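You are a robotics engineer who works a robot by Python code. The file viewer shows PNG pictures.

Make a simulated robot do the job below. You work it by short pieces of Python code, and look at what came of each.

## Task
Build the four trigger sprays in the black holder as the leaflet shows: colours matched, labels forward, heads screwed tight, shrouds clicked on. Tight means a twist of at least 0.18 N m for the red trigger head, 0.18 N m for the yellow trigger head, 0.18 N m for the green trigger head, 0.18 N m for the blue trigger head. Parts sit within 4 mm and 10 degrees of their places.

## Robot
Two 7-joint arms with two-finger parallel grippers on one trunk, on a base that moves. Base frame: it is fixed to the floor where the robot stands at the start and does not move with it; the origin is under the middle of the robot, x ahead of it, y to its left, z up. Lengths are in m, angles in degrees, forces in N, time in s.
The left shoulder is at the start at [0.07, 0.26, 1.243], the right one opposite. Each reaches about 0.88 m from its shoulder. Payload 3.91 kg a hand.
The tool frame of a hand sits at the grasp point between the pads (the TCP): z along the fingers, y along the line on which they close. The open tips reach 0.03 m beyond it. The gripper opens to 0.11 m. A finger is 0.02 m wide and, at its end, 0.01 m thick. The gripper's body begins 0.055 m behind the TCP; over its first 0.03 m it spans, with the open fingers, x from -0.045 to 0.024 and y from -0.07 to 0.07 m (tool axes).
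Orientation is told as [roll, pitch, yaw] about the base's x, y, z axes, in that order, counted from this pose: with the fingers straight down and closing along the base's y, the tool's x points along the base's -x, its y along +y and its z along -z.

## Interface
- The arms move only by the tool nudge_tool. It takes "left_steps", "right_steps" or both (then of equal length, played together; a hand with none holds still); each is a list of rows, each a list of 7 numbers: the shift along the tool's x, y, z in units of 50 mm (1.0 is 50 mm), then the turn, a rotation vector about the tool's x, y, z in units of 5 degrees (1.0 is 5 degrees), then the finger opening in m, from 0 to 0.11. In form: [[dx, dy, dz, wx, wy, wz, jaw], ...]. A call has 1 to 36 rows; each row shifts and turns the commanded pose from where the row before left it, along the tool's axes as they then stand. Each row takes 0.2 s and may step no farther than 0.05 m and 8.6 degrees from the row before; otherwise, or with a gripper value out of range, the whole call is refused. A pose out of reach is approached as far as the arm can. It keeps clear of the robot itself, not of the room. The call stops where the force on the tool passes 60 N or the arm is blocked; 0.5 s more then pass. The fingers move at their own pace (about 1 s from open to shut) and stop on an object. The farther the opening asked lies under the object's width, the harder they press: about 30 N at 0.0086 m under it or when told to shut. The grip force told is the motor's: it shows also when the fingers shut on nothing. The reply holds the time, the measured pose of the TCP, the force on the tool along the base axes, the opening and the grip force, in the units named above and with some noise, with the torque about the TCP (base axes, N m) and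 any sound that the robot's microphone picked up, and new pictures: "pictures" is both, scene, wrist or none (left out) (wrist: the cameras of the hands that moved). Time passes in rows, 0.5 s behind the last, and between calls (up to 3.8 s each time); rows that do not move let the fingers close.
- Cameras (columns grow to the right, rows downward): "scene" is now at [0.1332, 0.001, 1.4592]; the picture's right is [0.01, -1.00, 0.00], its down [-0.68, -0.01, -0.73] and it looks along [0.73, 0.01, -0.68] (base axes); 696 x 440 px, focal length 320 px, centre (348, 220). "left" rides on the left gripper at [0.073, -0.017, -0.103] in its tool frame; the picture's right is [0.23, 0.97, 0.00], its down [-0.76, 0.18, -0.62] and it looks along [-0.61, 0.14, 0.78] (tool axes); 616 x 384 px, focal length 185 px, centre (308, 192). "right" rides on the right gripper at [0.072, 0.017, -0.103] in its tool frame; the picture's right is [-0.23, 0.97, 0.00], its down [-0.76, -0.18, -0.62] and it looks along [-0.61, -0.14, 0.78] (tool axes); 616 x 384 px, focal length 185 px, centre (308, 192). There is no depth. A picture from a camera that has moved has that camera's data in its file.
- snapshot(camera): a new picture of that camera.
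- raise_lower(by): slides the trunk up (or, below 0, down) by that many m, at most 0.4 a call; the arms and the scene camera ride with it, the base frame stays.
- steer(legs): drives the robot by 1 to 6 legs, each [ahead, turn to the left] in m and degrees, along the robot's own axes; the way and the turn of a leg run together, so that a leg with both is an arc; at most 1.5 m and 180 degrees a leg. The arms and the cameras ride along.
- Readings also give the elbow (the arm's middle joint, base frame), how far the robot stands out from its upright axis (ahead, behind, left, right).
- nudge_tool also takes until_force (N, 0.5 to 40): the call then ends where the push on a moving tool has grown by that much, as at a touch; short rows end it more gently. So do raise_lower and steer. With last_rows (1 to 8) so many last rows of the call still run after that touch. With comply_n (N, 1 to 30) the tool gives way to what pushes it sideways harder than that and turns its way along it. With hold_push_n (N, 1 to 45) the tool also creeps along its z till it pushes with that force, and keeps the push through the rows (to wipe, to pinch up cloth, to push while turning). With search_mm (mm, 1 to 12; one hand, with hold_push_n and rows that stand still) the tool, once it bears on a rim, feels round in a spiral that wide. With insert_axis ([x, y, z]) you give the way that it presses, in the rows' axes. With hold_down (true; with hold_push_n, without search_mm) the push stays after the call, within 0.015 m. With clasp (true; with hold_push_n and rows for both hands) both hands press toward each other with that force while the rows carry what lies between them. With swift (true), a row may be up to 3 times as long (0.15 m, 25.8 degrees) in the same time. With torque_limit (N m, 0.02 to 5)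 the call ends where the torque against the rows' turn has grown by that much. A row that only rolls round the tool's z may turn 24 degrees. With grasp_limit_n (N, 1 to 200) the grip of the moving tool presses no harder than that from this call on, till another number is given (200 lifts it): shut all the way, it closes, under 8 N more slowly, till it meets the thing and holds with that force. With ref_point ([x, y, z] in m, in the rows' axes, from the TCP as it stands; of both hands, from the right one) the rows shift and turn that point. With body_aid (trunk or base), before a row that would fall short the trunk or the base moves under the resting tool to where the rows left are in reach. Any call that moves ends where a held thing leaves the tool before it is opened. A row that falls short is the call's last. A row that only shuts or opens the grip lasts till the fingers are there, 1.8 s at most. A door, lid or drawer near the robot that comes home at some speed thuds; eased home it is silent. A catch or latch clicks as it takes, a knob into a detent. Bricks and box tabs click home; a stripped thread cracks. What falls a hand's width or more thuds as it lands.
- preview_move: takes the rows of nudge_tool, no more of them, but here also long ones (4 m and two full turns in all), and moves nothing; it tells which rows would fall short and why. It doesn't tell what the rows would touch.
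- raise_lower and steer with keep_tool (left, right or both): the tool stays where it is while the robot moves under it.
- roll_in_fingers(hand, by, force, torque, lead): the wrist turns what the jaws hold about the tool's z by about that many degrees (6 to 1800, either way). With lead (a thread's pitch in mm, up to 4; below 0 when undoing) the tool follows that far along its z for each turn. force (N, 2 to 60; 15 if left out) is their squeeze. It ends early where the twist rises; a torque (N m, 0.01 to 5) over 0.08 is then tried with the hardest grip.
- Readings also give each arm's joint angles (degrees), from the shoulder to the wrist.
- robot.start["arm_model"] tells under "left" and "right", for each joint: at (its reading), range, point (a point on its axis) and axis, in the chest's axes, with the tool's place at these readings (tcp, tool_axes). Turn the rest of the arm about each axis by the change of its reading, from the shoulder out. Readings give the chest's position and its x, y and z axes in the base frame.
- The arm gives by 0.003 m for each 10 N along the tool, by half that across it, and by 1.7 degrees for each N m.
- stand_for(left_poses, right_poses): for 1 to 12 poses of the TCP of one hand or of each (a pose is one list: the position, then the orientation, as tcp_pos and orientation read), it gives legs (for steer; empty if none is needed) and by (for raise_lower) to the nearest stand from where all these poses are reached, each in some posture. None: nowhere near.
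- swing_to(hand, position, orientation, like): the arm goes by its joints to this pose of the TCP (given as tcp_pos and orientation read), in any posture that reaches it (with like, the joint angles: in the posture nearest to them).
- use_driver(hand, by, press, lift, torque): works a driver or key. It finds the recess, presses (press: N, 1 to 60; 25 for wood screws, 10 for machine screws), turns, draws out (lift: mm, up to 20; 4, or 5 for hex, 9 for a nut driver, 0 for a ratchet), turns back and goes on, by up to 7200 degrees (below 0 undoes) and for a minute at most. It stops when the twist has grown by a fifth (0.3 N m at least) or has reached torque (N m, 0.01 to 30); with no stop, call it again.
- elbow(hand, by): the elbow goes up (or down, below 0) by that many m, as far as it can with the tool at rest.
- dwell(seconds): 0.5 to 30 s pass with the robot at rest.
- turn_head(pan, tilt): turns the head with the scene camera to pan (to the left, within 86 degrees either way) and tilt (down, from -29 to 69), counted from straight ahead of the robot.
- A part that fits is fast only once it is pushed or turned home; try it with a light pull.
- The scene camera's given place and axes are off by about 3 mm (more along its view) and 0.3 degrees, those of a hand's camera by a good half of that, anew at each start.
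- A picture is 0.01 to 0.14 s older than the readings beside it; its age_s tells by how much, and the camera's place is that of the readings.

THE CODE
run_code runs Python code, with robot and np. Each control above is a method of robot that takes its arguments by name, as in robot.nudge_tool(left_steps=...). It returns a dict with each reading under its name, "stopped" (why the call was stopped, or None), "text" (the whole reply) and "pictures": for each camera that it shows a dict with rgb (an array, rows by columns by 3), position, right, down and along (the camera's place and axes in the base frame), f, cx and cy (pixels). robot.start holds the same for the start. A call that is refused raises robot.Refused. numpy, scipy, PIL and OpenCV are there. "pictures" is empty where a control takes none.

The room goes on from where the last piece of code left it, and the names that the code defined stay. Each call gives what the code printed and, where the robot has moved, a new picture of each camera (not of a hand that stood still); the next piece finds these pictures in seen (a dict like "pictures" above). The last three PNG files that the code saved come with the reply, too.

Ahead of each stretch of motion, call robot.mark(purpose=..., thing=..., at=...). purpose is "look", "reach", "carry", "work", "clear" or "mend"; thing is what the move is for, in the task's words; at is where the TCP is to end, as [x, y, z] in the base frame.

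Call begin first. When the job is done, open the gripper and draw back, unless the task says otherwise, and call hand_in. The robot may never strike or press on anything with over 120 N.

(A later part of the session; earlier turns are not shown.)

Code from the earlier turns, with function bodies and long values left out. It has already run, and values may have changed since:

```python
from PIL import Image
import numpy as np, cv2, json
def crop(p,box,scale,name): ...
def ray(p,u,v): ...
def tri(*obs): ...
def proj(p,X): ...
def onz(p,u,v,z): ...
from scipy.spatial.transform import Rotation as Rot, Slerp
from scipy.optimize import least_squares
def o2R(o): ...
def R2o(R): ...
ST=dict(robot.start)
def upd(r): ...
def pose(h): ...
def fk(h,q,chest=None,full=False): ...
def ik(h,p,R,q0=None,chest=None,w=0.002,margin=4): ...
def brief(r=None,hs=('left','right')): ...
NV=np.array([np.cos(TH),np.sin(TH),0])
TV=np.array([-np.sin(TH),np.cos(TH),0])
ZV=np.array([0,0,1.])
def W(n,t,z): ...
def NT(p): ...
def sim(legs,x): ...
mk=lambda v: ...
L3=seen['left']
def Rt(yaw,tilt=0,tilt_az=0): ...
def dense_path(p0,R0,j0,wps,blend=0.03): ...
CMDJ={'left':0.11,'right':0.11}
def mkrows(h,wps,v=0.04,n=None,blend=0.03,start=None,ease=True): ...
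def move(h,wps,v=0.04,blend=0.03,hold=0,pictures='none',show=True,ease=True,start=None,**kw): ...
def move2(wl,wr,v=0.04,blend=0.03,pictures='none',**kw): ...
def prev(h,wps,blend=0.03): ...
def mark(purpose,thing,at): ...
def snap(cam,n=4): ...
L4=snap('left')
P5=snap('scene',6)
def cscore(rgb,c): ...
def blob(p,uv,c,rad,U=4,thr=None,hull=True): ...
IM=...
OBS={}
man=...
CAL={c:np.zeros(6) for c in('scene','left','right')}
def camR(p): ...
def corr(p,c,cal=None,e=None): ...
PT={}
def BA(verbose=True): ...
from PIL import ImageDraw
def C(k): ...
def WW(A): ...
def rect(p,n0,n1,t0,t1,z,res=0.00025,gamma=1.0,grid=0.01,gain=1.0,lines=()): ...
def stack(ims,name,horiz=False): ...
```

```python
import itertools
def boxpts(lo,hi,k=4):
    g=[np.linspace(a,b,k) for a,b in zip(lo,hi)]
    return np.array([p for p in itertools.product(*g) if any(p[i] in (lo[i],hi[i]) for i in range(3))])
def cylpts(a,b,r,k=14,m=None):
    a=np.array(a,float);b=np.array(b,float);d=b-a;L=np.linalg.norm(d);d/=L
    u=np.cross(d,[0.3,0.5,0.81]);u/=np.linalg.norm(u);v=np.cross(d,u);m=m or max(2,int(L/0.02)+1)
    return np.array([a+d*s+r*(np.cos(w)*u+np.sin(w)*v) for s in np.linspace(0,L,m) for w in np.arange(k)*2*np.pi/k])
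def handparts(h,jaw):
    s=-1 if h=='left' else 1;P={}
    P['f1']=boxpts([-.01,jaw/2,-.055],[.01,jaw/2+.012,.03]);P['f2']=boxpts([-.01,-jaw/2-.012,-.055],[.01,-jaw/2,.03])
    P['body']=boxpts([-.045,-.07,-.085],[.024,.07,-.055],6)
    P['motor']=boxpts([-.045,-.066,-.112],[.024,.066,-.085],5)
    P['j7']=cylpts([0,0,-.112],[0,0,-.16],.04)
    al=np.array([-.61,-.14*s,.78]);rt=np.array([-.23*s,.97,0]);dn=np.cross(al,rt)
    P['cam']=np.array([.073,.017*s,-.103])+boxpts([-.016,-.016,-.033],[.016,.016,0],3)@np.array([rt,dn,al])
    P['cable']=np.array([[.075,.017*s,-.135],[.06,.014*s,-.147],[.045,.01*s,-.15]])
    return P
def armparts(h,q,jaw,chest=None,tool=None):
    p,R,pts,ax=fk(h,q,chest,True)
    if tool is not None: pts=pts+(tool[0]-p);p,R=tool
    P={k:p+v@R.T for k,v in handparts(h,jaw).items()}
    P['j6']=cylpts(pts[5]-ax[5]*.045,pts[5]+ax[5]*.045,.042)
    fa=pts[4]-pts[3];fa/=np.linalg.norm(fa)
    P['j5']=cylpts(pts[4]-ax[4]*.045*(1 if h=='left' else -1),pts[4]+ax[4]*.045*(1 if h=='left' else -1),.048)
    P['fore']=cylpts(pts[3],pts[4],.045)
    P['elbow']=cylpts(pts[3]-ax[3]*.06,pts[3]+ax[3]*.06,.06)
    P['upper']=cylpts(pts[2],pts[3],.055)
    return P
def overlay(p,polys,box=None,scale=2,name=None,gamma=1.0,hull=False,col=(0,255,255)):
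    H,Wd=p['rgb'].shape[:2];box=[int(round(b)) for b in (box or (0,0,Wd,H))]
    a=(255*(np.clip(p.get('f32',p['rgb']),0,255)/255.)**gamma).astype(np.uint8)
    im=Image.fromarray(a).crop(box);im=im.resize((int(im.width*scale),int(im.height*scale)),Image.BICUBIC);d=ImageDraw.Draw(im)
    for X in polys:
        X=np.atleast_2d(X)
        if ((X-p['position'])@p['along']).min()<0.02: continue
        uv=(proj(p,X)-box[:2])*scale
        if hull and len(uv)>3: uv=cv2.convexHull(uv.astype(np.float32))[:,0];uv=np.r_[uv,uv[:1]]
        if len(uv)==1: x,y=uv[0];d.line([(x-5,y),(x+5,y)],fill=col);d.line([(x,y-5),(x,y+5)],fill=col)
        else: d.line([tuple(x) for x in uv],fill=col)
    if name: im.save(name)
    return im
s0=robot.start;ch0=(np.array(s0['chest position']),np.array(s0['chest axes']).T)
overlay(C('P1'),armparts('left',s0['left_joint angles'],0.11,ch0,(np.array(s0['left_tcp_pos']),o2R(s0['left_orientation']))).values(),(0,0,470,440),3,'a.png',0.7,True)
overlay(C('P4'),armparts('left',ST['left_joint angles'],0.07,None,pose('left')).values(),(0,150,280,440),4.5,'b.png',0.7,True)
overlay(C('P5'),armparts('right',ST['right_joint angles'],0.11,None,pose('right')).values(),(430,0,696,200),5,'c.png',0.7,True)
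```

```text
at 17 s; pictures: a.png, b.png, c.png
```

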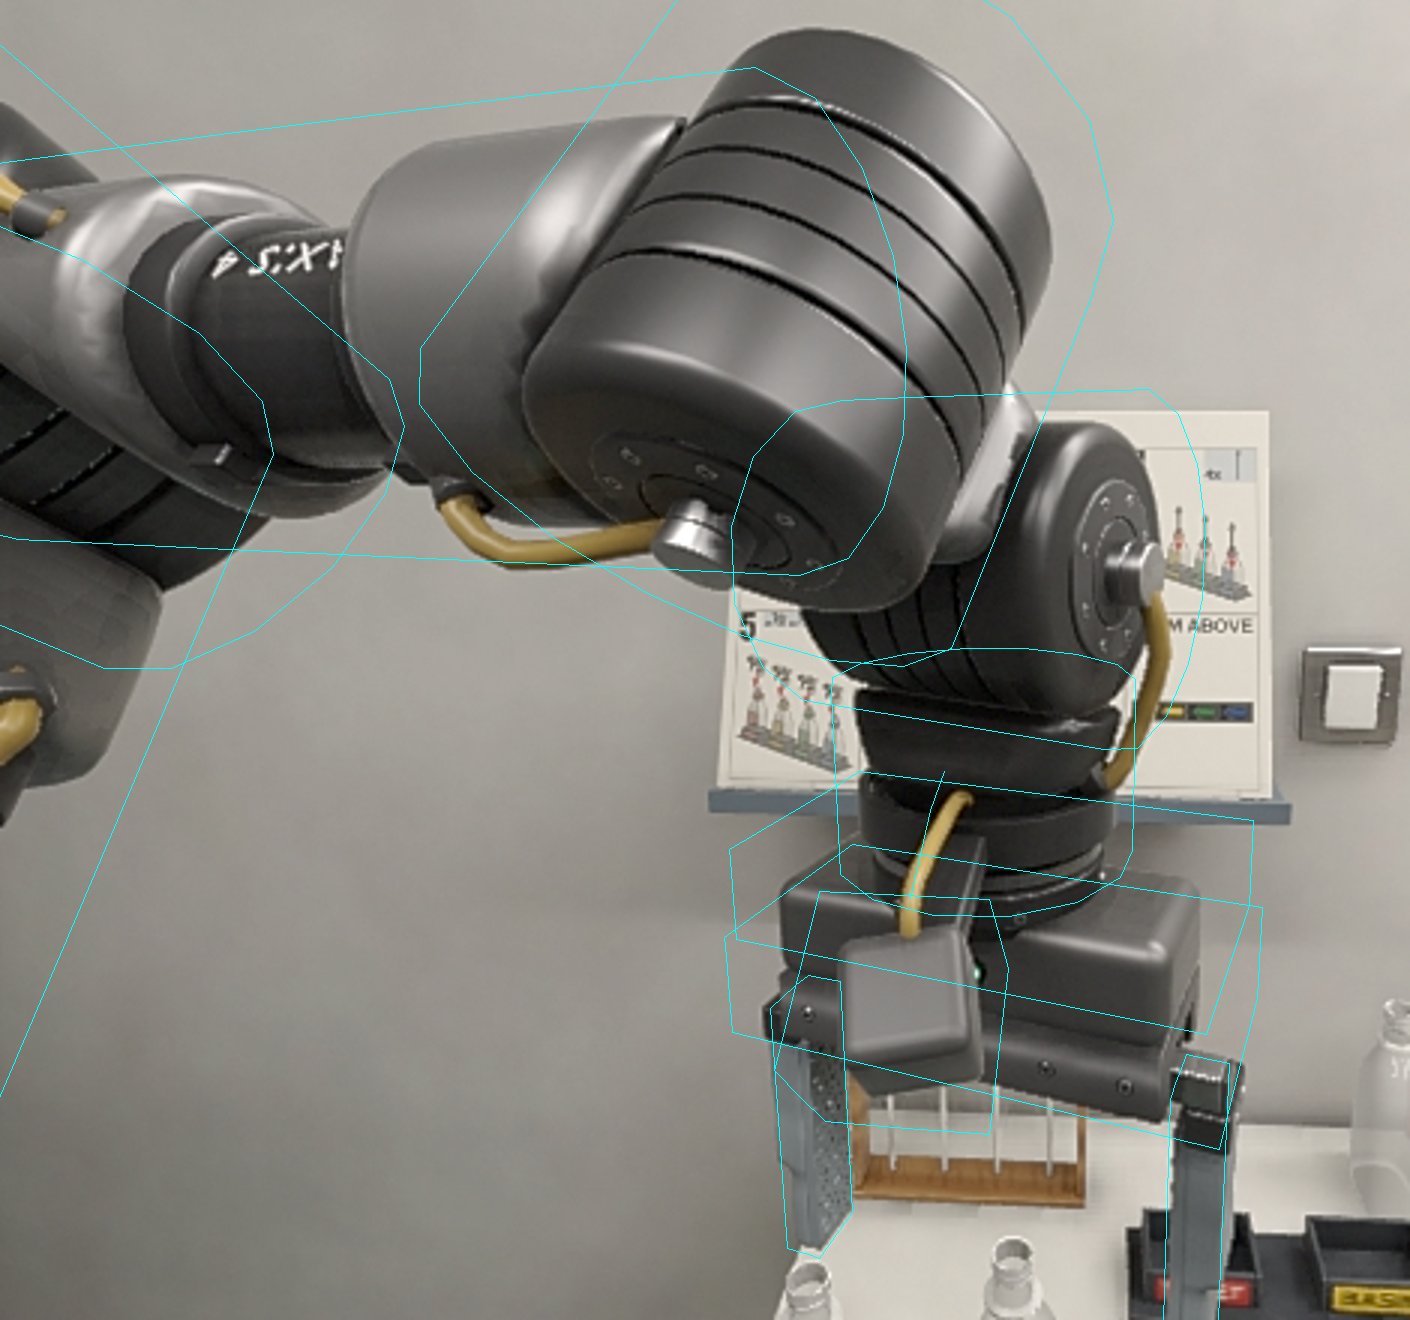

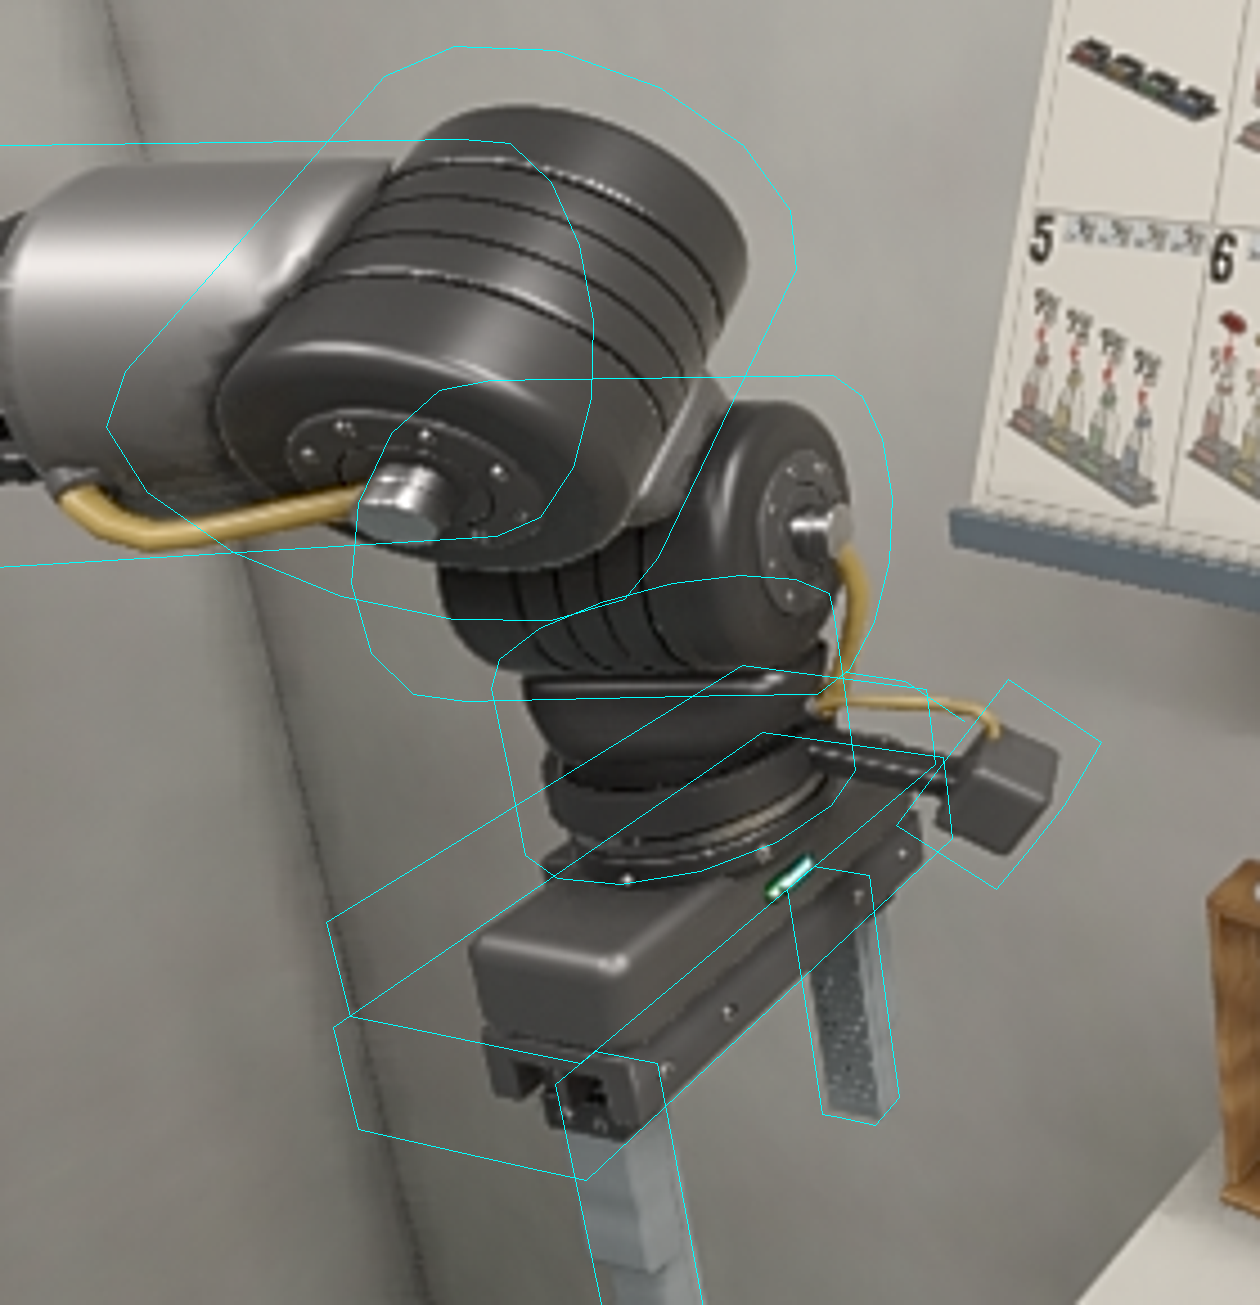

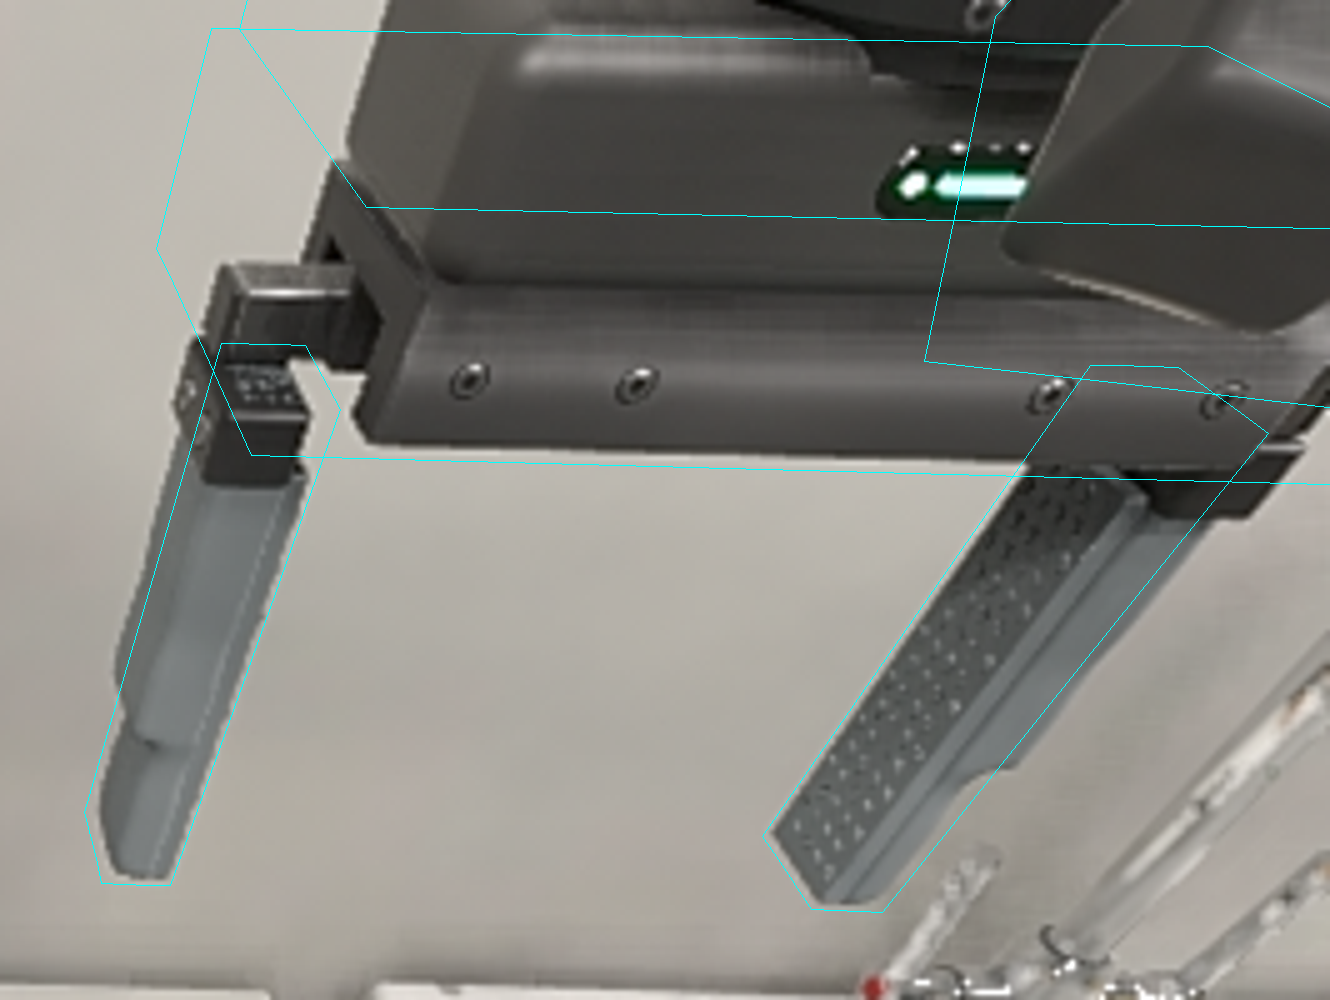

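```python
def onn(p,u,v,n):
    o,d=ray(p,u,v);return NT(o+d*(n-o@NV)/(d@NV))
def ont(p,u,v,t):
    o,d=ray(p,u,v);return NT(o+d*(t-o@TV)/(d@TV))
X=tri((C('P5'),295,70),(C('S'),309,60),(C('P1'),431,268),(C('P4'),427,308));print('shelf top R',NT(X[0]),X[1])
X=tri((C('P5'),294,82),(C('S'),309,68),(C('P1'),430.5,274.5),(C('P4'),426.5,317));print('shelf bot R',NT(X[0]),X[1])
X=tri((C('P5'),356,8),(C('S'),329,16),(C('P1'),450.5,232),(C('P4'),491,255));print('switch',NT(X[0]))
g=PT['top_green'];o,d=ray(C('L4'),260+396/9,1030/9);s=((g-o)[:2]@d[:2])/(d[:2]@d[:2]);print('flange',NT(o+s*d))
o,d=ray(C('P5'),399/4,60+893/4);s=((g-o)[:2]@d[:2])/(d[:2]@d[:2]);print('flange',NT(o+s*d))
def handparts(h,jaw):
    s=-1 if h=='left' else 1;P={}
    P['f1']=np.r_[boxpts([-.01,jaw/2,-.055],[.01,jaw/2+.015,.0],5),boxpts([-.01,jaw/2,0],[.01,jaw/2+.01,.03],4)];P['f2']=P['f1']*[1,-1,1]
    P['body']=boxpts([-.045,-.07,-.085],[.024,.07,-.055],7)
    P['motor']=boxpts([-.04,-.06,-.105],[.024,.06,-.085],5)
    P['j7']=cylpts([0,0,-.1],[0,0,-.16],.038)
    al=np.array([-.61,-.14*s,.78]);rt=np.array([-.23*s,.97,0]);dn=np.cross(al,rt)
    P['cam']=np.array([.073,.017*s,-.103])+boxpts([-.014,-.014,-.028],[.014,.014,0],3)@np.array([rt,dn,al])
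    P['cable']=np.array([[.075,.017*s,-.135],[.06,.014*s,-.145],[.045,.01*s,-.148]])
    return P
def armparts(h,q,jaw,chest=None,tool=None):
    p,R,pts,ax=fk(h,q,chest,True)
    if tool is not None: pts=pts+(tool[0]-p);p,R=tool
    P={k:p+v@R.T for k,v in handparts(h,jaw).items()}
    P['j6']=cylpts(pts[5]-ax[5]*.042,pts[5]+ax[5]*.042,.038)
    P['j5']=cylpts(pts[4]-ax[4]*.042,pts[4]+ax[4]*.042,.041)
    P['fore']=cylpts(pts[3],pts[4],.043)
    P['elbow']=cylpts(pts[3]-ax[3]*.06,pts[3]+ax[3]*.06,.058)
    P['upper']=cylpts(pts[2],pts[3],.055)
    return P
def NTa(X): X=np.asarray(X);return np.stack([X@NV,X@TV,X[...,2]],-1)
def sdbox(X,lo,hi):
    c=(np.array(lo)+hi)/2;q=np.abs(X-c)-(np.array(hi)-lo)/2
    return np.linalg.norm(np.maximum(q,0),axis=-1)+np.minimum(q.max(-1),0)
def sdleaf(X):
    return np.maximum(sdbox(X,[.815,-.146,1.25],[1,.275,1.55]),((.818-X[:,0])*.93+(X[:,2]-1.26)*.37))
def sdbottle(X,c,yaw,z0=0.849):
    d=X[:,:2]-c;a=np.radians(yaw);u=d@[np.cos(a),np.sin(a)];v=d@[-np.sin(a),np.cos(a)]
    Y=np.stack([u,v,X[:,2]-z0],1);r=np.hypot(u,v)
    return np.minimum(sdbox(Y,[-.027,-.039,0],[.027,.039,.145]),np.minimum(np.maximum(r-.019,Y[:,2]-.163),np.maximum(r-.0145,Y[:,2]-.185)))
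POCK=dict(red=np.array([0.7995,-0.102]),yellow=np.array([0.799,-0.237]),green=np.array([0.7983,-0.372]),blue=np.array([0.7977,-0.507]))
BOT=dict(green=(np.array([0.601,0.1504]),214.5,.849),yellow=(np.array([0.6247,0.0328]),72,.849),red=(np.array([0.901,-0.280]),270,.849),blue=(np.array([0.9085,-0.372]),90,.849))
OB=dict(shelf=([.803,-.158,1.236],[1,.285,1.262]),wall=([.985,-2,0],[1.2,2,2]),switch=([.967,-.285,1.255],[1,-.195,1.345]),table=([.47,-.59,.81],[.985,.233,.849]),board=([.504,-.564,.84],[.66,-.043,.854]),
 holder=([.755,-.553,.84],[.843,-.056,.886]),rack=([.868,-.01,.84],[.915,.2,1.035]),sink=([.45,-1.3,.5],[.99,-.61,.89]),tap=([.75,-.95,.85],[.99,-.72,1.2]))
for c,t in dict(green=-.102,blue=-.237,yellow=-.372,red=-.507).items(): OB['head_'+c]=([.62,t-.025,.85],[.655,t+.062,.918])
def clear(P,skip=()):
    out={}
    for pk,X in P.items():
        X=NTa(X)
        ds={k:sdbox(X,*b).min() for k,b in OB.items()};ds['leaflet']=sdleaf(X).min()
        for c,(cc,yw,z0) in BOT.items(): ds['bot_'+c]=sdbottle(X,cc,yw,z0).min()
        for k,v in ds.items():
            if k in skip or (k,pk) in skip: continue
            if k not in out or v<out[k][0]: out[k]=(v,pk)
    return out
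def check(h,wps,skip=(),held=None,blend=0.03,thr=0.035,pv=True,start=None,q0=None,chest=None):
    p0,R0=start or pose(h);pp,RR,jj=dense_path(p0,R0,CMDJ[h],wps,blend);q=np.array(ST[h+'_joint angles'] if q0 is None else q0,float);worst={};em=0
    for i in list(range(0,len(pp),25))+[len(pp)-1]:
        R=RR[i].as_matrix();q,e,er=ik(h,pp[i],R,q,chest,margin=1);em=max(em,e)
        P=armparts(h,q,jj[i],chest,(pp[i],R))
        if held is not None: P['held']=pp[i]+held@R.T
        for k,(v,pk) in clear(P,skip).items():
            if k not in worst or v<worst[k][0]: worst[k]=(v,pk,round(i/len(pp),2))
    print(' near:',{k:(round(v*1000),pk,s) for k,(v,pk,s) in worst.items() if v<thr},'ikerr',round(em*1000,1),'q',np.round(q))
    if pv: print(' ',prev(h,wps,blend))
    return q
def G(az,tilt): return Rt(az+180,tilt,az)
def tcp(pt,R,g=0.021): return W(*pt)-g*R[:,2]
def arc(pt0,pt1,az0,az1,t0,t1=None,k=3,g=0.021,jaw=None):
    t1=t0 if t1 is None else t1;out=[]
    for s in np.linspace(0,1,k+1)[1:]:
        R=G(az0+s*(az1-az0),t0+s*(t1-t0));out.append((tcp(np.array(pt0)+s*(np.array(pt1)-pt0),R,g),R,jaw))
    return out
print('green')
for a,tl in((5,25),(-15,20),(-10,30)):
    R=G(a,tl);R2=G(a-34.5,tl)
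    w=[(tcp((.601,.15,1.085),R),R),(tcp((.601,.15,1.026),R),R),(tcp((.601,.15,1.11),R),R),(tcp((.735,.1,1.11),R),R),(tcp((.735,-.2,1.11),R2),R2),(tcp((.798,-.372,1.085),R2),R2),(tcp((.798,-.372,1.03),R2),R2)]
    print(a,tl);check('left',w,skip=['bot_green'])
```

```text
shelf top R [ 0.8126 -0.1573  1.2535] [array([-0.7,  0.7]), array([-0.1, -0.8]), array([-0.4,  0.1]), array([1.2, 0.3])]
shelf bot R [ 0.8094 -0.156   1.2391] [array([ 0.4, -0.3]), array([ 0.2, -0.7]), array([-0.5,  0.3]), array([-0.1,  0.7])]
switch [ 0.9777 -0.2404  1.2922]
flange [0.6013 0.1505 0.9961]
flange [0.6021 0.1497 1.0088]
green
5 25
 near: {'shelf': (27, 'cam', 0.81)} ikerr 25.0 q [ 119.  -14. -124.   86.  -43.    6.  -14.]
  left hand would fall short: row 8, 9, 10, 11, 12, 13, 27 (row 8: joint 3, 4 at its end (1 is at the shoulder); short by 0.003 m and 4.0 degrees; another posture of the arm reaches the last pose; with body_aid the robot looks for a place from which the rows are in reach)
-15 20
 near: {'shelf': (14, 'cam', 0.72), 'leaflet': (27, 'cam', 0.74)} ikerr 8.1 q [ 116.  -11. -123.   81.  -41.   16.  -38.]
  left hand would fall short: row 9, 10 (row 9: joint 3, 4 at its end (1 is at the shoulder); short by 0.006 m and 4.0 degrees; another posture of the arm reaches the last pose; with body_aid the robot looks for a place from which the rows are in reach)
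-10 30
 near: {'shelf': (34, 'cam', 0.79)} ikerr 23.6 q [ 116.   -8. -123.   91.  -37.   -0.  -30.]
  left hand would fall short: row 8, 9, 10, 11, 25, 26 (row 8: joint 1, 3, 4 at its end (1 is at the shoulder); short by 0.005 m and 6.0 degrees; another posture of the arm reaches the last pose; with body_aid the robot looks for a place from which the rows are in reach)
at 17 s; pictures: scene
```

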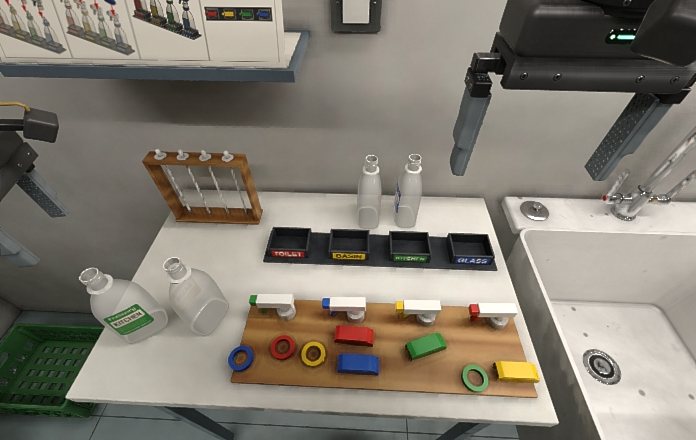

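```python
p0,R0_=pose('right')
def lead_in(pt,az,tl,yaw0,yaw1,p0,g=0.021,k=3):
    out=[];Rf=G(az,tl);pf=tcp(pt,Rf,g)
    for s in np.linspace(0,1,k+1)[1:]:
        out.append((p0+s*(pf-p0),Rt(yaw0+s*(yaw1-yaw0),tl*s,az)))
    return out
print('blue')
for a,tl in((-45,25),(-25,25),(-60,20)):
    R=G(a,tl);R2=G(a+90,tl)
    w=lead_in((.9085,-.372,1.085),a,tl,0,a-180,p0)+[(tcp((.9085,-.372,1.026),R),R),(tcp((.9085,-.372,1.08),R),R)]+arc((.9085,-.372,1.08),(.798,-.507,1.08),a,a+90,tl)+[(tcp((.798,-.507,1.03),R2),R2)]
    print(a,tl);check('right',w,skip=['bot_blue'])
print('red')
for a,tl in((80,45),(70,45),(90,40),(70,40),(60,50)):
    R=G(a,tl);R2=G(a-90,tl)
    w=lead_in((.901,-.28,1.085),a,tl,0,a-180,p0)+[(tcp((.901,-.28,1.026),R),R),(tcp((.901,-.28,1.073),R),R)]+arc((.901,-.28,1.073),(.8,-.25,1.073),a,a-45,tl,k=2)+arc((.8,-.25,1.073),(.8,-.102,1.073),a-45,a-90,tl,k=2)+[(tcp((.8,-.102,1.03),R2),R2)]
    print(a,tl);check('right',w,skip=['bot_blue','bot_red'])
```

```text
blue
-45 25
 near: {'wall': (21, 'f2', 0.67), 'bot_red': (35, 'f2', 0.69)} ikerr 0.0 q [ 113.   45. -117.  109.  -51.    4.  -71.]
  every row is in reach
-25 25
 near: {'bot_red': (21, 'f2', 0.66)} ikerr 0.0 q [ 110.   46. -114.  102.  -52.   15.  -95.]
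  every row is in reach
-60 20
 near: {'wall': (14, 'f2', 0.69)} ikerr 0.0 q [ 119.   38. -125.  110.  -51.    3.  -50.]
  every row is in reach
red
80 45
 near: {'shelf': (25, 'cam', 0.9), 'wall': (16, 'f1', 0.52)} ikerr 17.2 q [ 100.  -22. -100.   75.  -83.  -30.   14.]
  right hand would fall short: row 27, 28 (row 27: joint 2, 5 at its end (1 is at the shoulder); short by 0.016 m and 4.0 degrees; another posture of the arm reaches the last pose; with body_aid the robot looks for a place from which the rows are in reach)
70 45
 near: {'shelf': (26, 'cam', 0.9), 'wall': (18, 'f1', 0.53)} ikerr 28.0 q [ 101.  -22. -101.   74.  -83.  -27.   21.]
  right hand would fall short: row 27, 28, 29 (row 27: joint 2, 5 at its end (1 is at the shoulder); short by 0.009 m and 3.0 degrees; no clear posture reaches the last pose from here; it does with the tool turned by [11.0, -1.0, 11.0] degrees about the base axes; with body_aid the robot looks for a place from which the rows are in reach)
90 40
 near: {'shelf': (9, 'cam', 0.91), 'wall': (14, 'f1', 0.48), 'leaflet': (22, 'cam', 0.93)} ikerr 5.1 q [ 99. -22. -97.  73. -83. -29.   4.]
  right hand would fall short: row 27 (row 27: joint 2, 5 at its end (1 is at the shoulder); short by 0.008 m and 1.0 degrees; another posture of the arm reaches the last pose; with body_aid the robot looks for a place from which the rows are in reach)
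70 40
 near: {'shelf': (12, 'cam', 0.91), 'wall': (18, 'f1', 0.54), 'leaflet': (25, 'cam', 0.93)} ikerr 25.7 q [ 101.  -22. -100.   72.  -83.  -23.   20.]
  right hand would fall short: row 27, 28, 29 (row 27: joint 2 at its end (1 is at the shoulder); short by 0.009 m and 3.0 degrees; no clear posture reaches the last pose from here; it does with the tool turned by [11.0, -1.0, 10.0] degrees about the base axes; with body_aid the robot looks for a place from which the rows are in reach)
60 50
 near: {'wall': (21, 'f1', 0.56)} ikerr 41.8 q [ 102.  -22. -103.   75.  -83.  -26.   29.]
  right hand would fall short: row 28, 29, 30, 31 (row 28: the arm would meet the robot's body; short by 0.018 m and 5.0 degrees; no clear posture reaches the last pose from here; it does with the tool turned by [9.0, -2.0, 11.0] degrees about the base axes; with body_aid the robot looks for a place from which the rows are in reach)
at 17 s; pictures: scene
```

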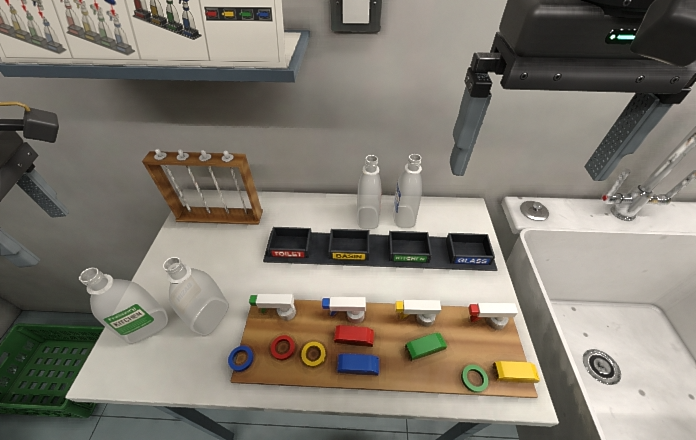

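```python
OB['shelf']=([.807,-.158,1.237],[1,.285,1.258])
for a,tl in((-30,20),(-45,20),(-30,15),(-20,15)):
    R=G(a,tl);R2=G(a-34.5,tl)
    w=[(tcp((.601,.15,1.085),R),R,.06),(tcp((.601,.15,1.022),R),R),(tcp((.601,.15,1.075),R),R),(tcp((.725,.11,1.075),R),R),(tcp((.725,-.25,1.075),R2),R2),(tcp((.798,-.372,1.075),R2),R2),(tcp((.798,-.372,1.03),R2),R2)]
    print(a,tl);check('left',w,skip=['bot_green'])
```

```text
-30 20
 near: {'shelf': (24, 'cam', 0.61), 'leaflet': (34, 'cam', 0.61)} ikerr 0.0 q [ 113.   -8. -119.   79.  -43.   19.  -58.]
  every row is in reach
-45 20
 near: {'shelf': (25, 'cam', 0.51)} ikerr 0.0 q [ 112.   -8. -119.   75.  -41.   25.  -74.]
  every row is in reach
-30 15
 near: {'shelf': (13, 'cam', 0.55), 'leaflet': (27, 'cam', 0.55)} ikerr 0.0 q [ 113.  -12. -120.   73.  -47.   25.  -60.]
  every row is in reach
-20 15
 near: {'shelf': (13, 'cam', 0.63), 'leaflet': (27, 'cam', 0.63)} ikerr 0.0 q [ 115.  -13. -122.   75.  -46.   23.  -47.]
  every row is in reach
at 17 s; pictures: scene
```

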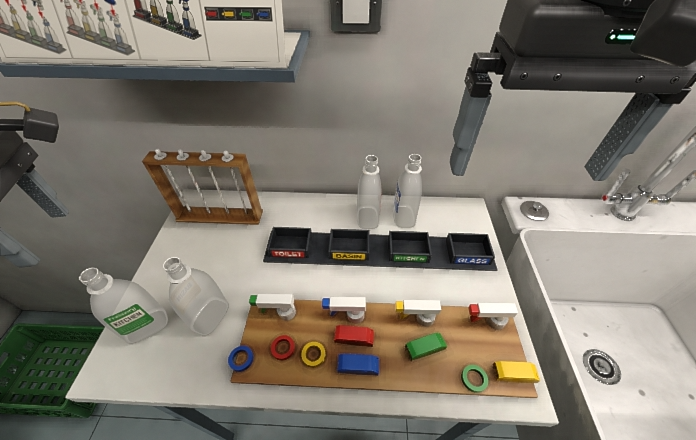

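```python
aB,tB=-35,25
p0,_=pose('right')
w=lead_in((.9085,-.372,1.08),aB,tB,-0.8,aB-180,p0,k=4)
w=[(a,b,0.11+(0.058-0.11)*min(1,(i+1)/3)) for i,(a,b) in enumerate(w)]
check('right',w,skip=[])
mark("reach","blue bottle",w[-1][0])
r=move('right',w,v=0.047)
R6=snap('right',3);IM['R6']=(R6,'right',1)
def circ(c,r,z=None,k=48):
    a=np.linspace(0,2*np.pi,k+1);z=c[2] if z is None else z
    return WW(np.stack([c[0]+r*np.cos(a),c[1]+r*np.sin(a),np.full(k+1,z)],1))
def sup(c,yaw,z,a=0.0265,b=0.038,e=4.0,k=64):
    w=np.linspace(0,2*np.pi,k+1);u=a*np.sign(np.cos(w))*np.abs(np.cos(w))**(2/e);v=b*np.sign(np.sin(w))*np.abs(np.sin(w))**(2/e);y=np.radians(yaw)
    return WW(np.stack([c[0]+u*np.cos(y)-v*np.sin(y),c[1]+u*np.sin(y)+v*np.cos(y),np.full(k+1,z)],1))
def botlines(c,yaw,z0=0.849): return [circ(c,.014,z0+.185),circ(c,.0188,z0+.16),sup(c,yaw,z0+.002)]
def around(p,X,r):
    u,v=proj(p,X);H,Wd=p['rgb'].shape[:2];rx,ry=(r,r) if np.isscalar(r) else r
    return (max(0,int(u-rx)),max(0,int(v-ry)),min(Wd,int(u+rx)),min(H,int(v+ry)))
p=C('R6');overlay(p,botlines(*BOT['blue'][:2])+botlines(*BOT['red'][:2]),around(p,W(.905,-.34,1.0),(100,80)),7,'a.png')
print(np.round(NT(pose('right')[0])-NT(w[-1][0]),4))
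```

```text
near: {'bot_blue': (34, 'f1', 1.0)} ikerr 0.0 q [ 110.   -2. -113.   62.  -82.    4.    6.]
  every row is in reach
t 22.8 stopped: None
right [0.9687, -0.0853, 1.1004] [-0.1, 25.2, 161.9] F [0.3, -0.4, -0.1] T [-0.02, 0.01, -0.01] gap 0.0586 gf 0.1 q [114.5, -3.6, -122.1, 65.1, -74.7, 11.4, 10.4]
   right joints allow a turn about the tool's z of : [160.0, -190.0]
[0.0002 0.0021 0.0014]
at 23 s; pictures: scene, right, a.png
```

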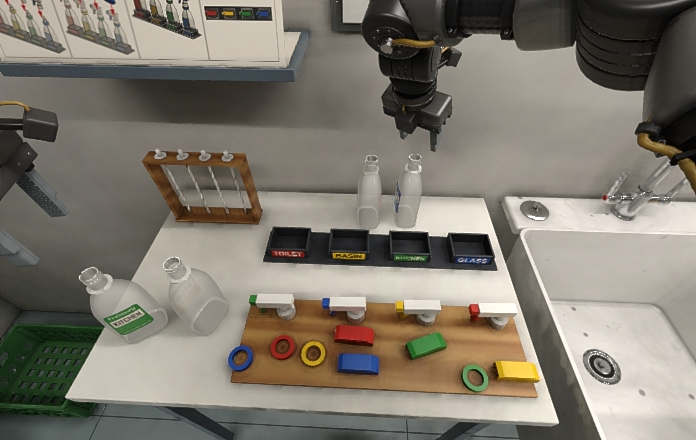

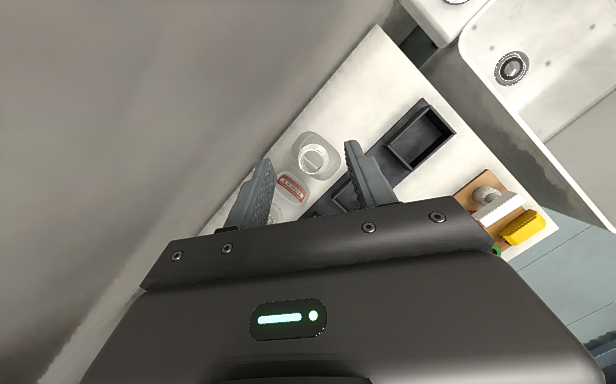

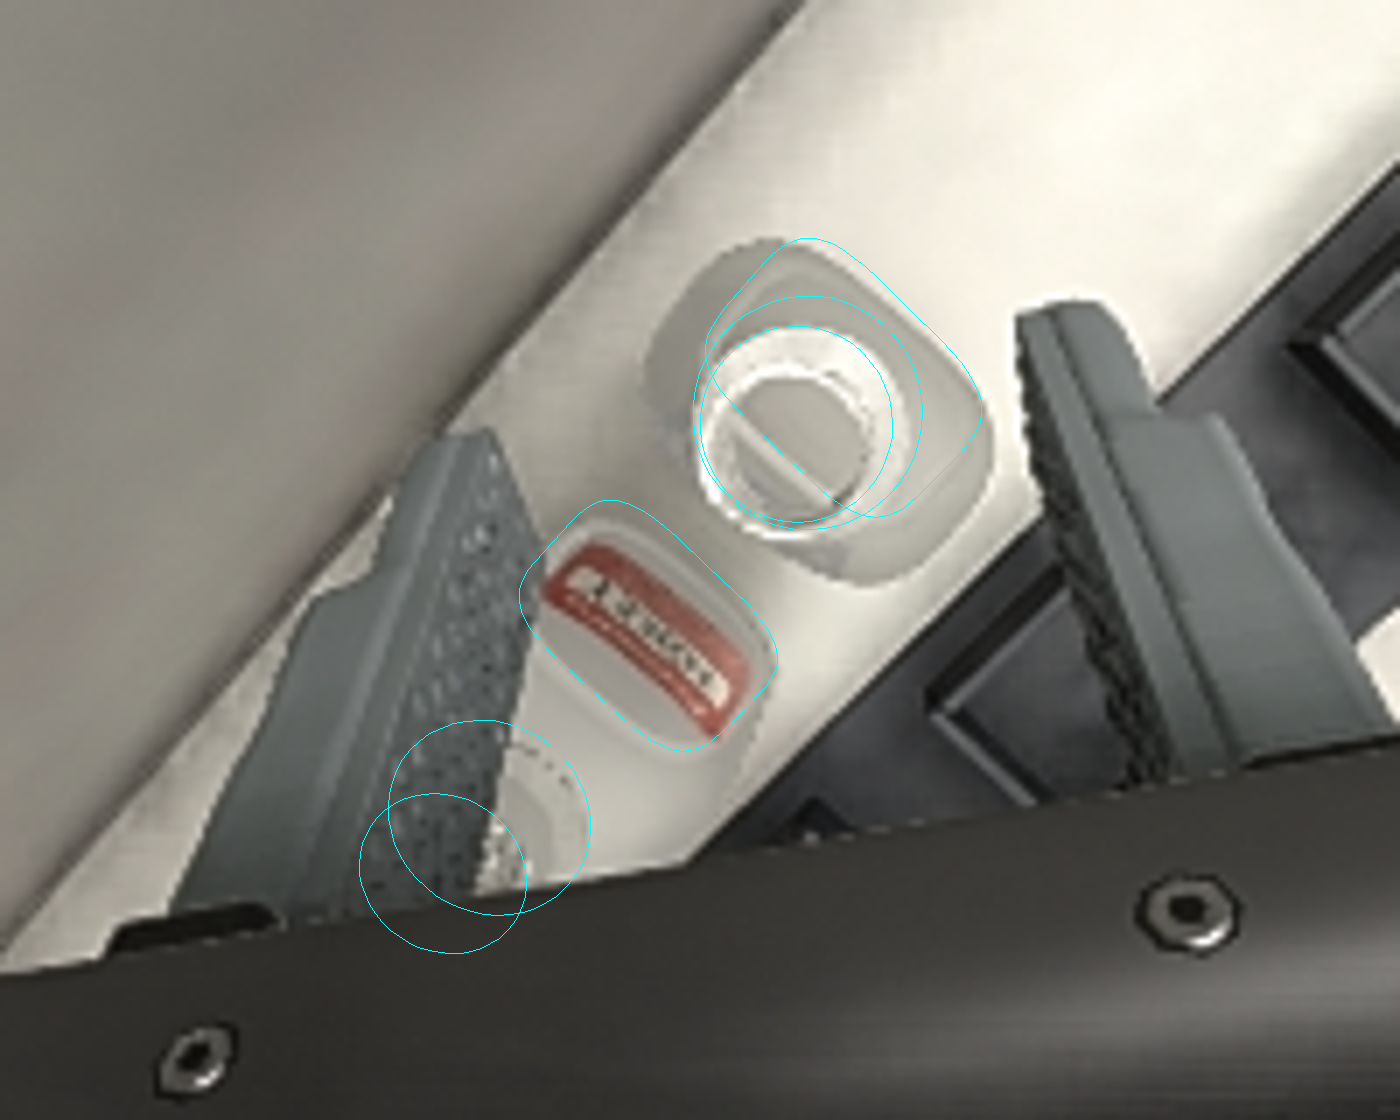

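```python
def rectpts(c,a,b,z): return WW([[c[0]+a*i,c[1]+b*j,z] for i,j in((1,1),(1,-1),(-1,-1),(-1,1),(1,1))])
def pocketlines(): return [rectpts(c,a,b,.8855) for c in POCK.values() for a,b in((.033,.044),(.029,.04))]
tab=np.array([PT['tFL'],PT['tFR'],W(.9795,-.5885,.849),W(.982,.1,.849)])
overlay(C('R6'),pocketlines()+[tab[1:3],tab[2:4]],(290,10,570,270),5,'a.png',0.7)
P6=snap('scene',3)
overlay(corr(P6,'scene'),armparts('right',ST['right_joint angles'],0.058,None,pose('right')).values(),(340,0,500,180),7,'b.png',0.7,True)
for i in range(3):
    r=robot.snapshot(camera='right');p=r['pictures']['right'];print(r.keys() if i==0 else '',p['position'],p['along'],p['right'])
print(R6['position'],R6['along'])
pp,RR=pose('right');print(RR.T@(R6['position']-pp),RR.T@R6['along'],RR.T@R6['right'])
```

```text
dict_keys(['stopped', 'text', 'taken', 'pictures']) [ 0.9831 -0.1098  1.2247] [-0.1636  0.2046 -0.9651] [-0.4986 -0.8613 -0.098 ]
 [ 0.9831 -0.1098  1.2247] [-0.1636  0.2046 -0.9651] [-0.4986 -0.8613 -0.098 ]
 [ 0.9831 -0.1098  1.2247] [-0.1636  0.2046 -0.9651] [-0.4986 -0.8613 -0.098 ]
[ 0.9831 -0.1098  1.2247] [-0.1636  0.2046 -0.9651]
[ 0.0722  0.0186 -0.1034] [-0.6091 -0.1423  0.7802] [-0.2284  0.9736 -0.0009]
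at 23 s; pictures: a.png, b.png
```

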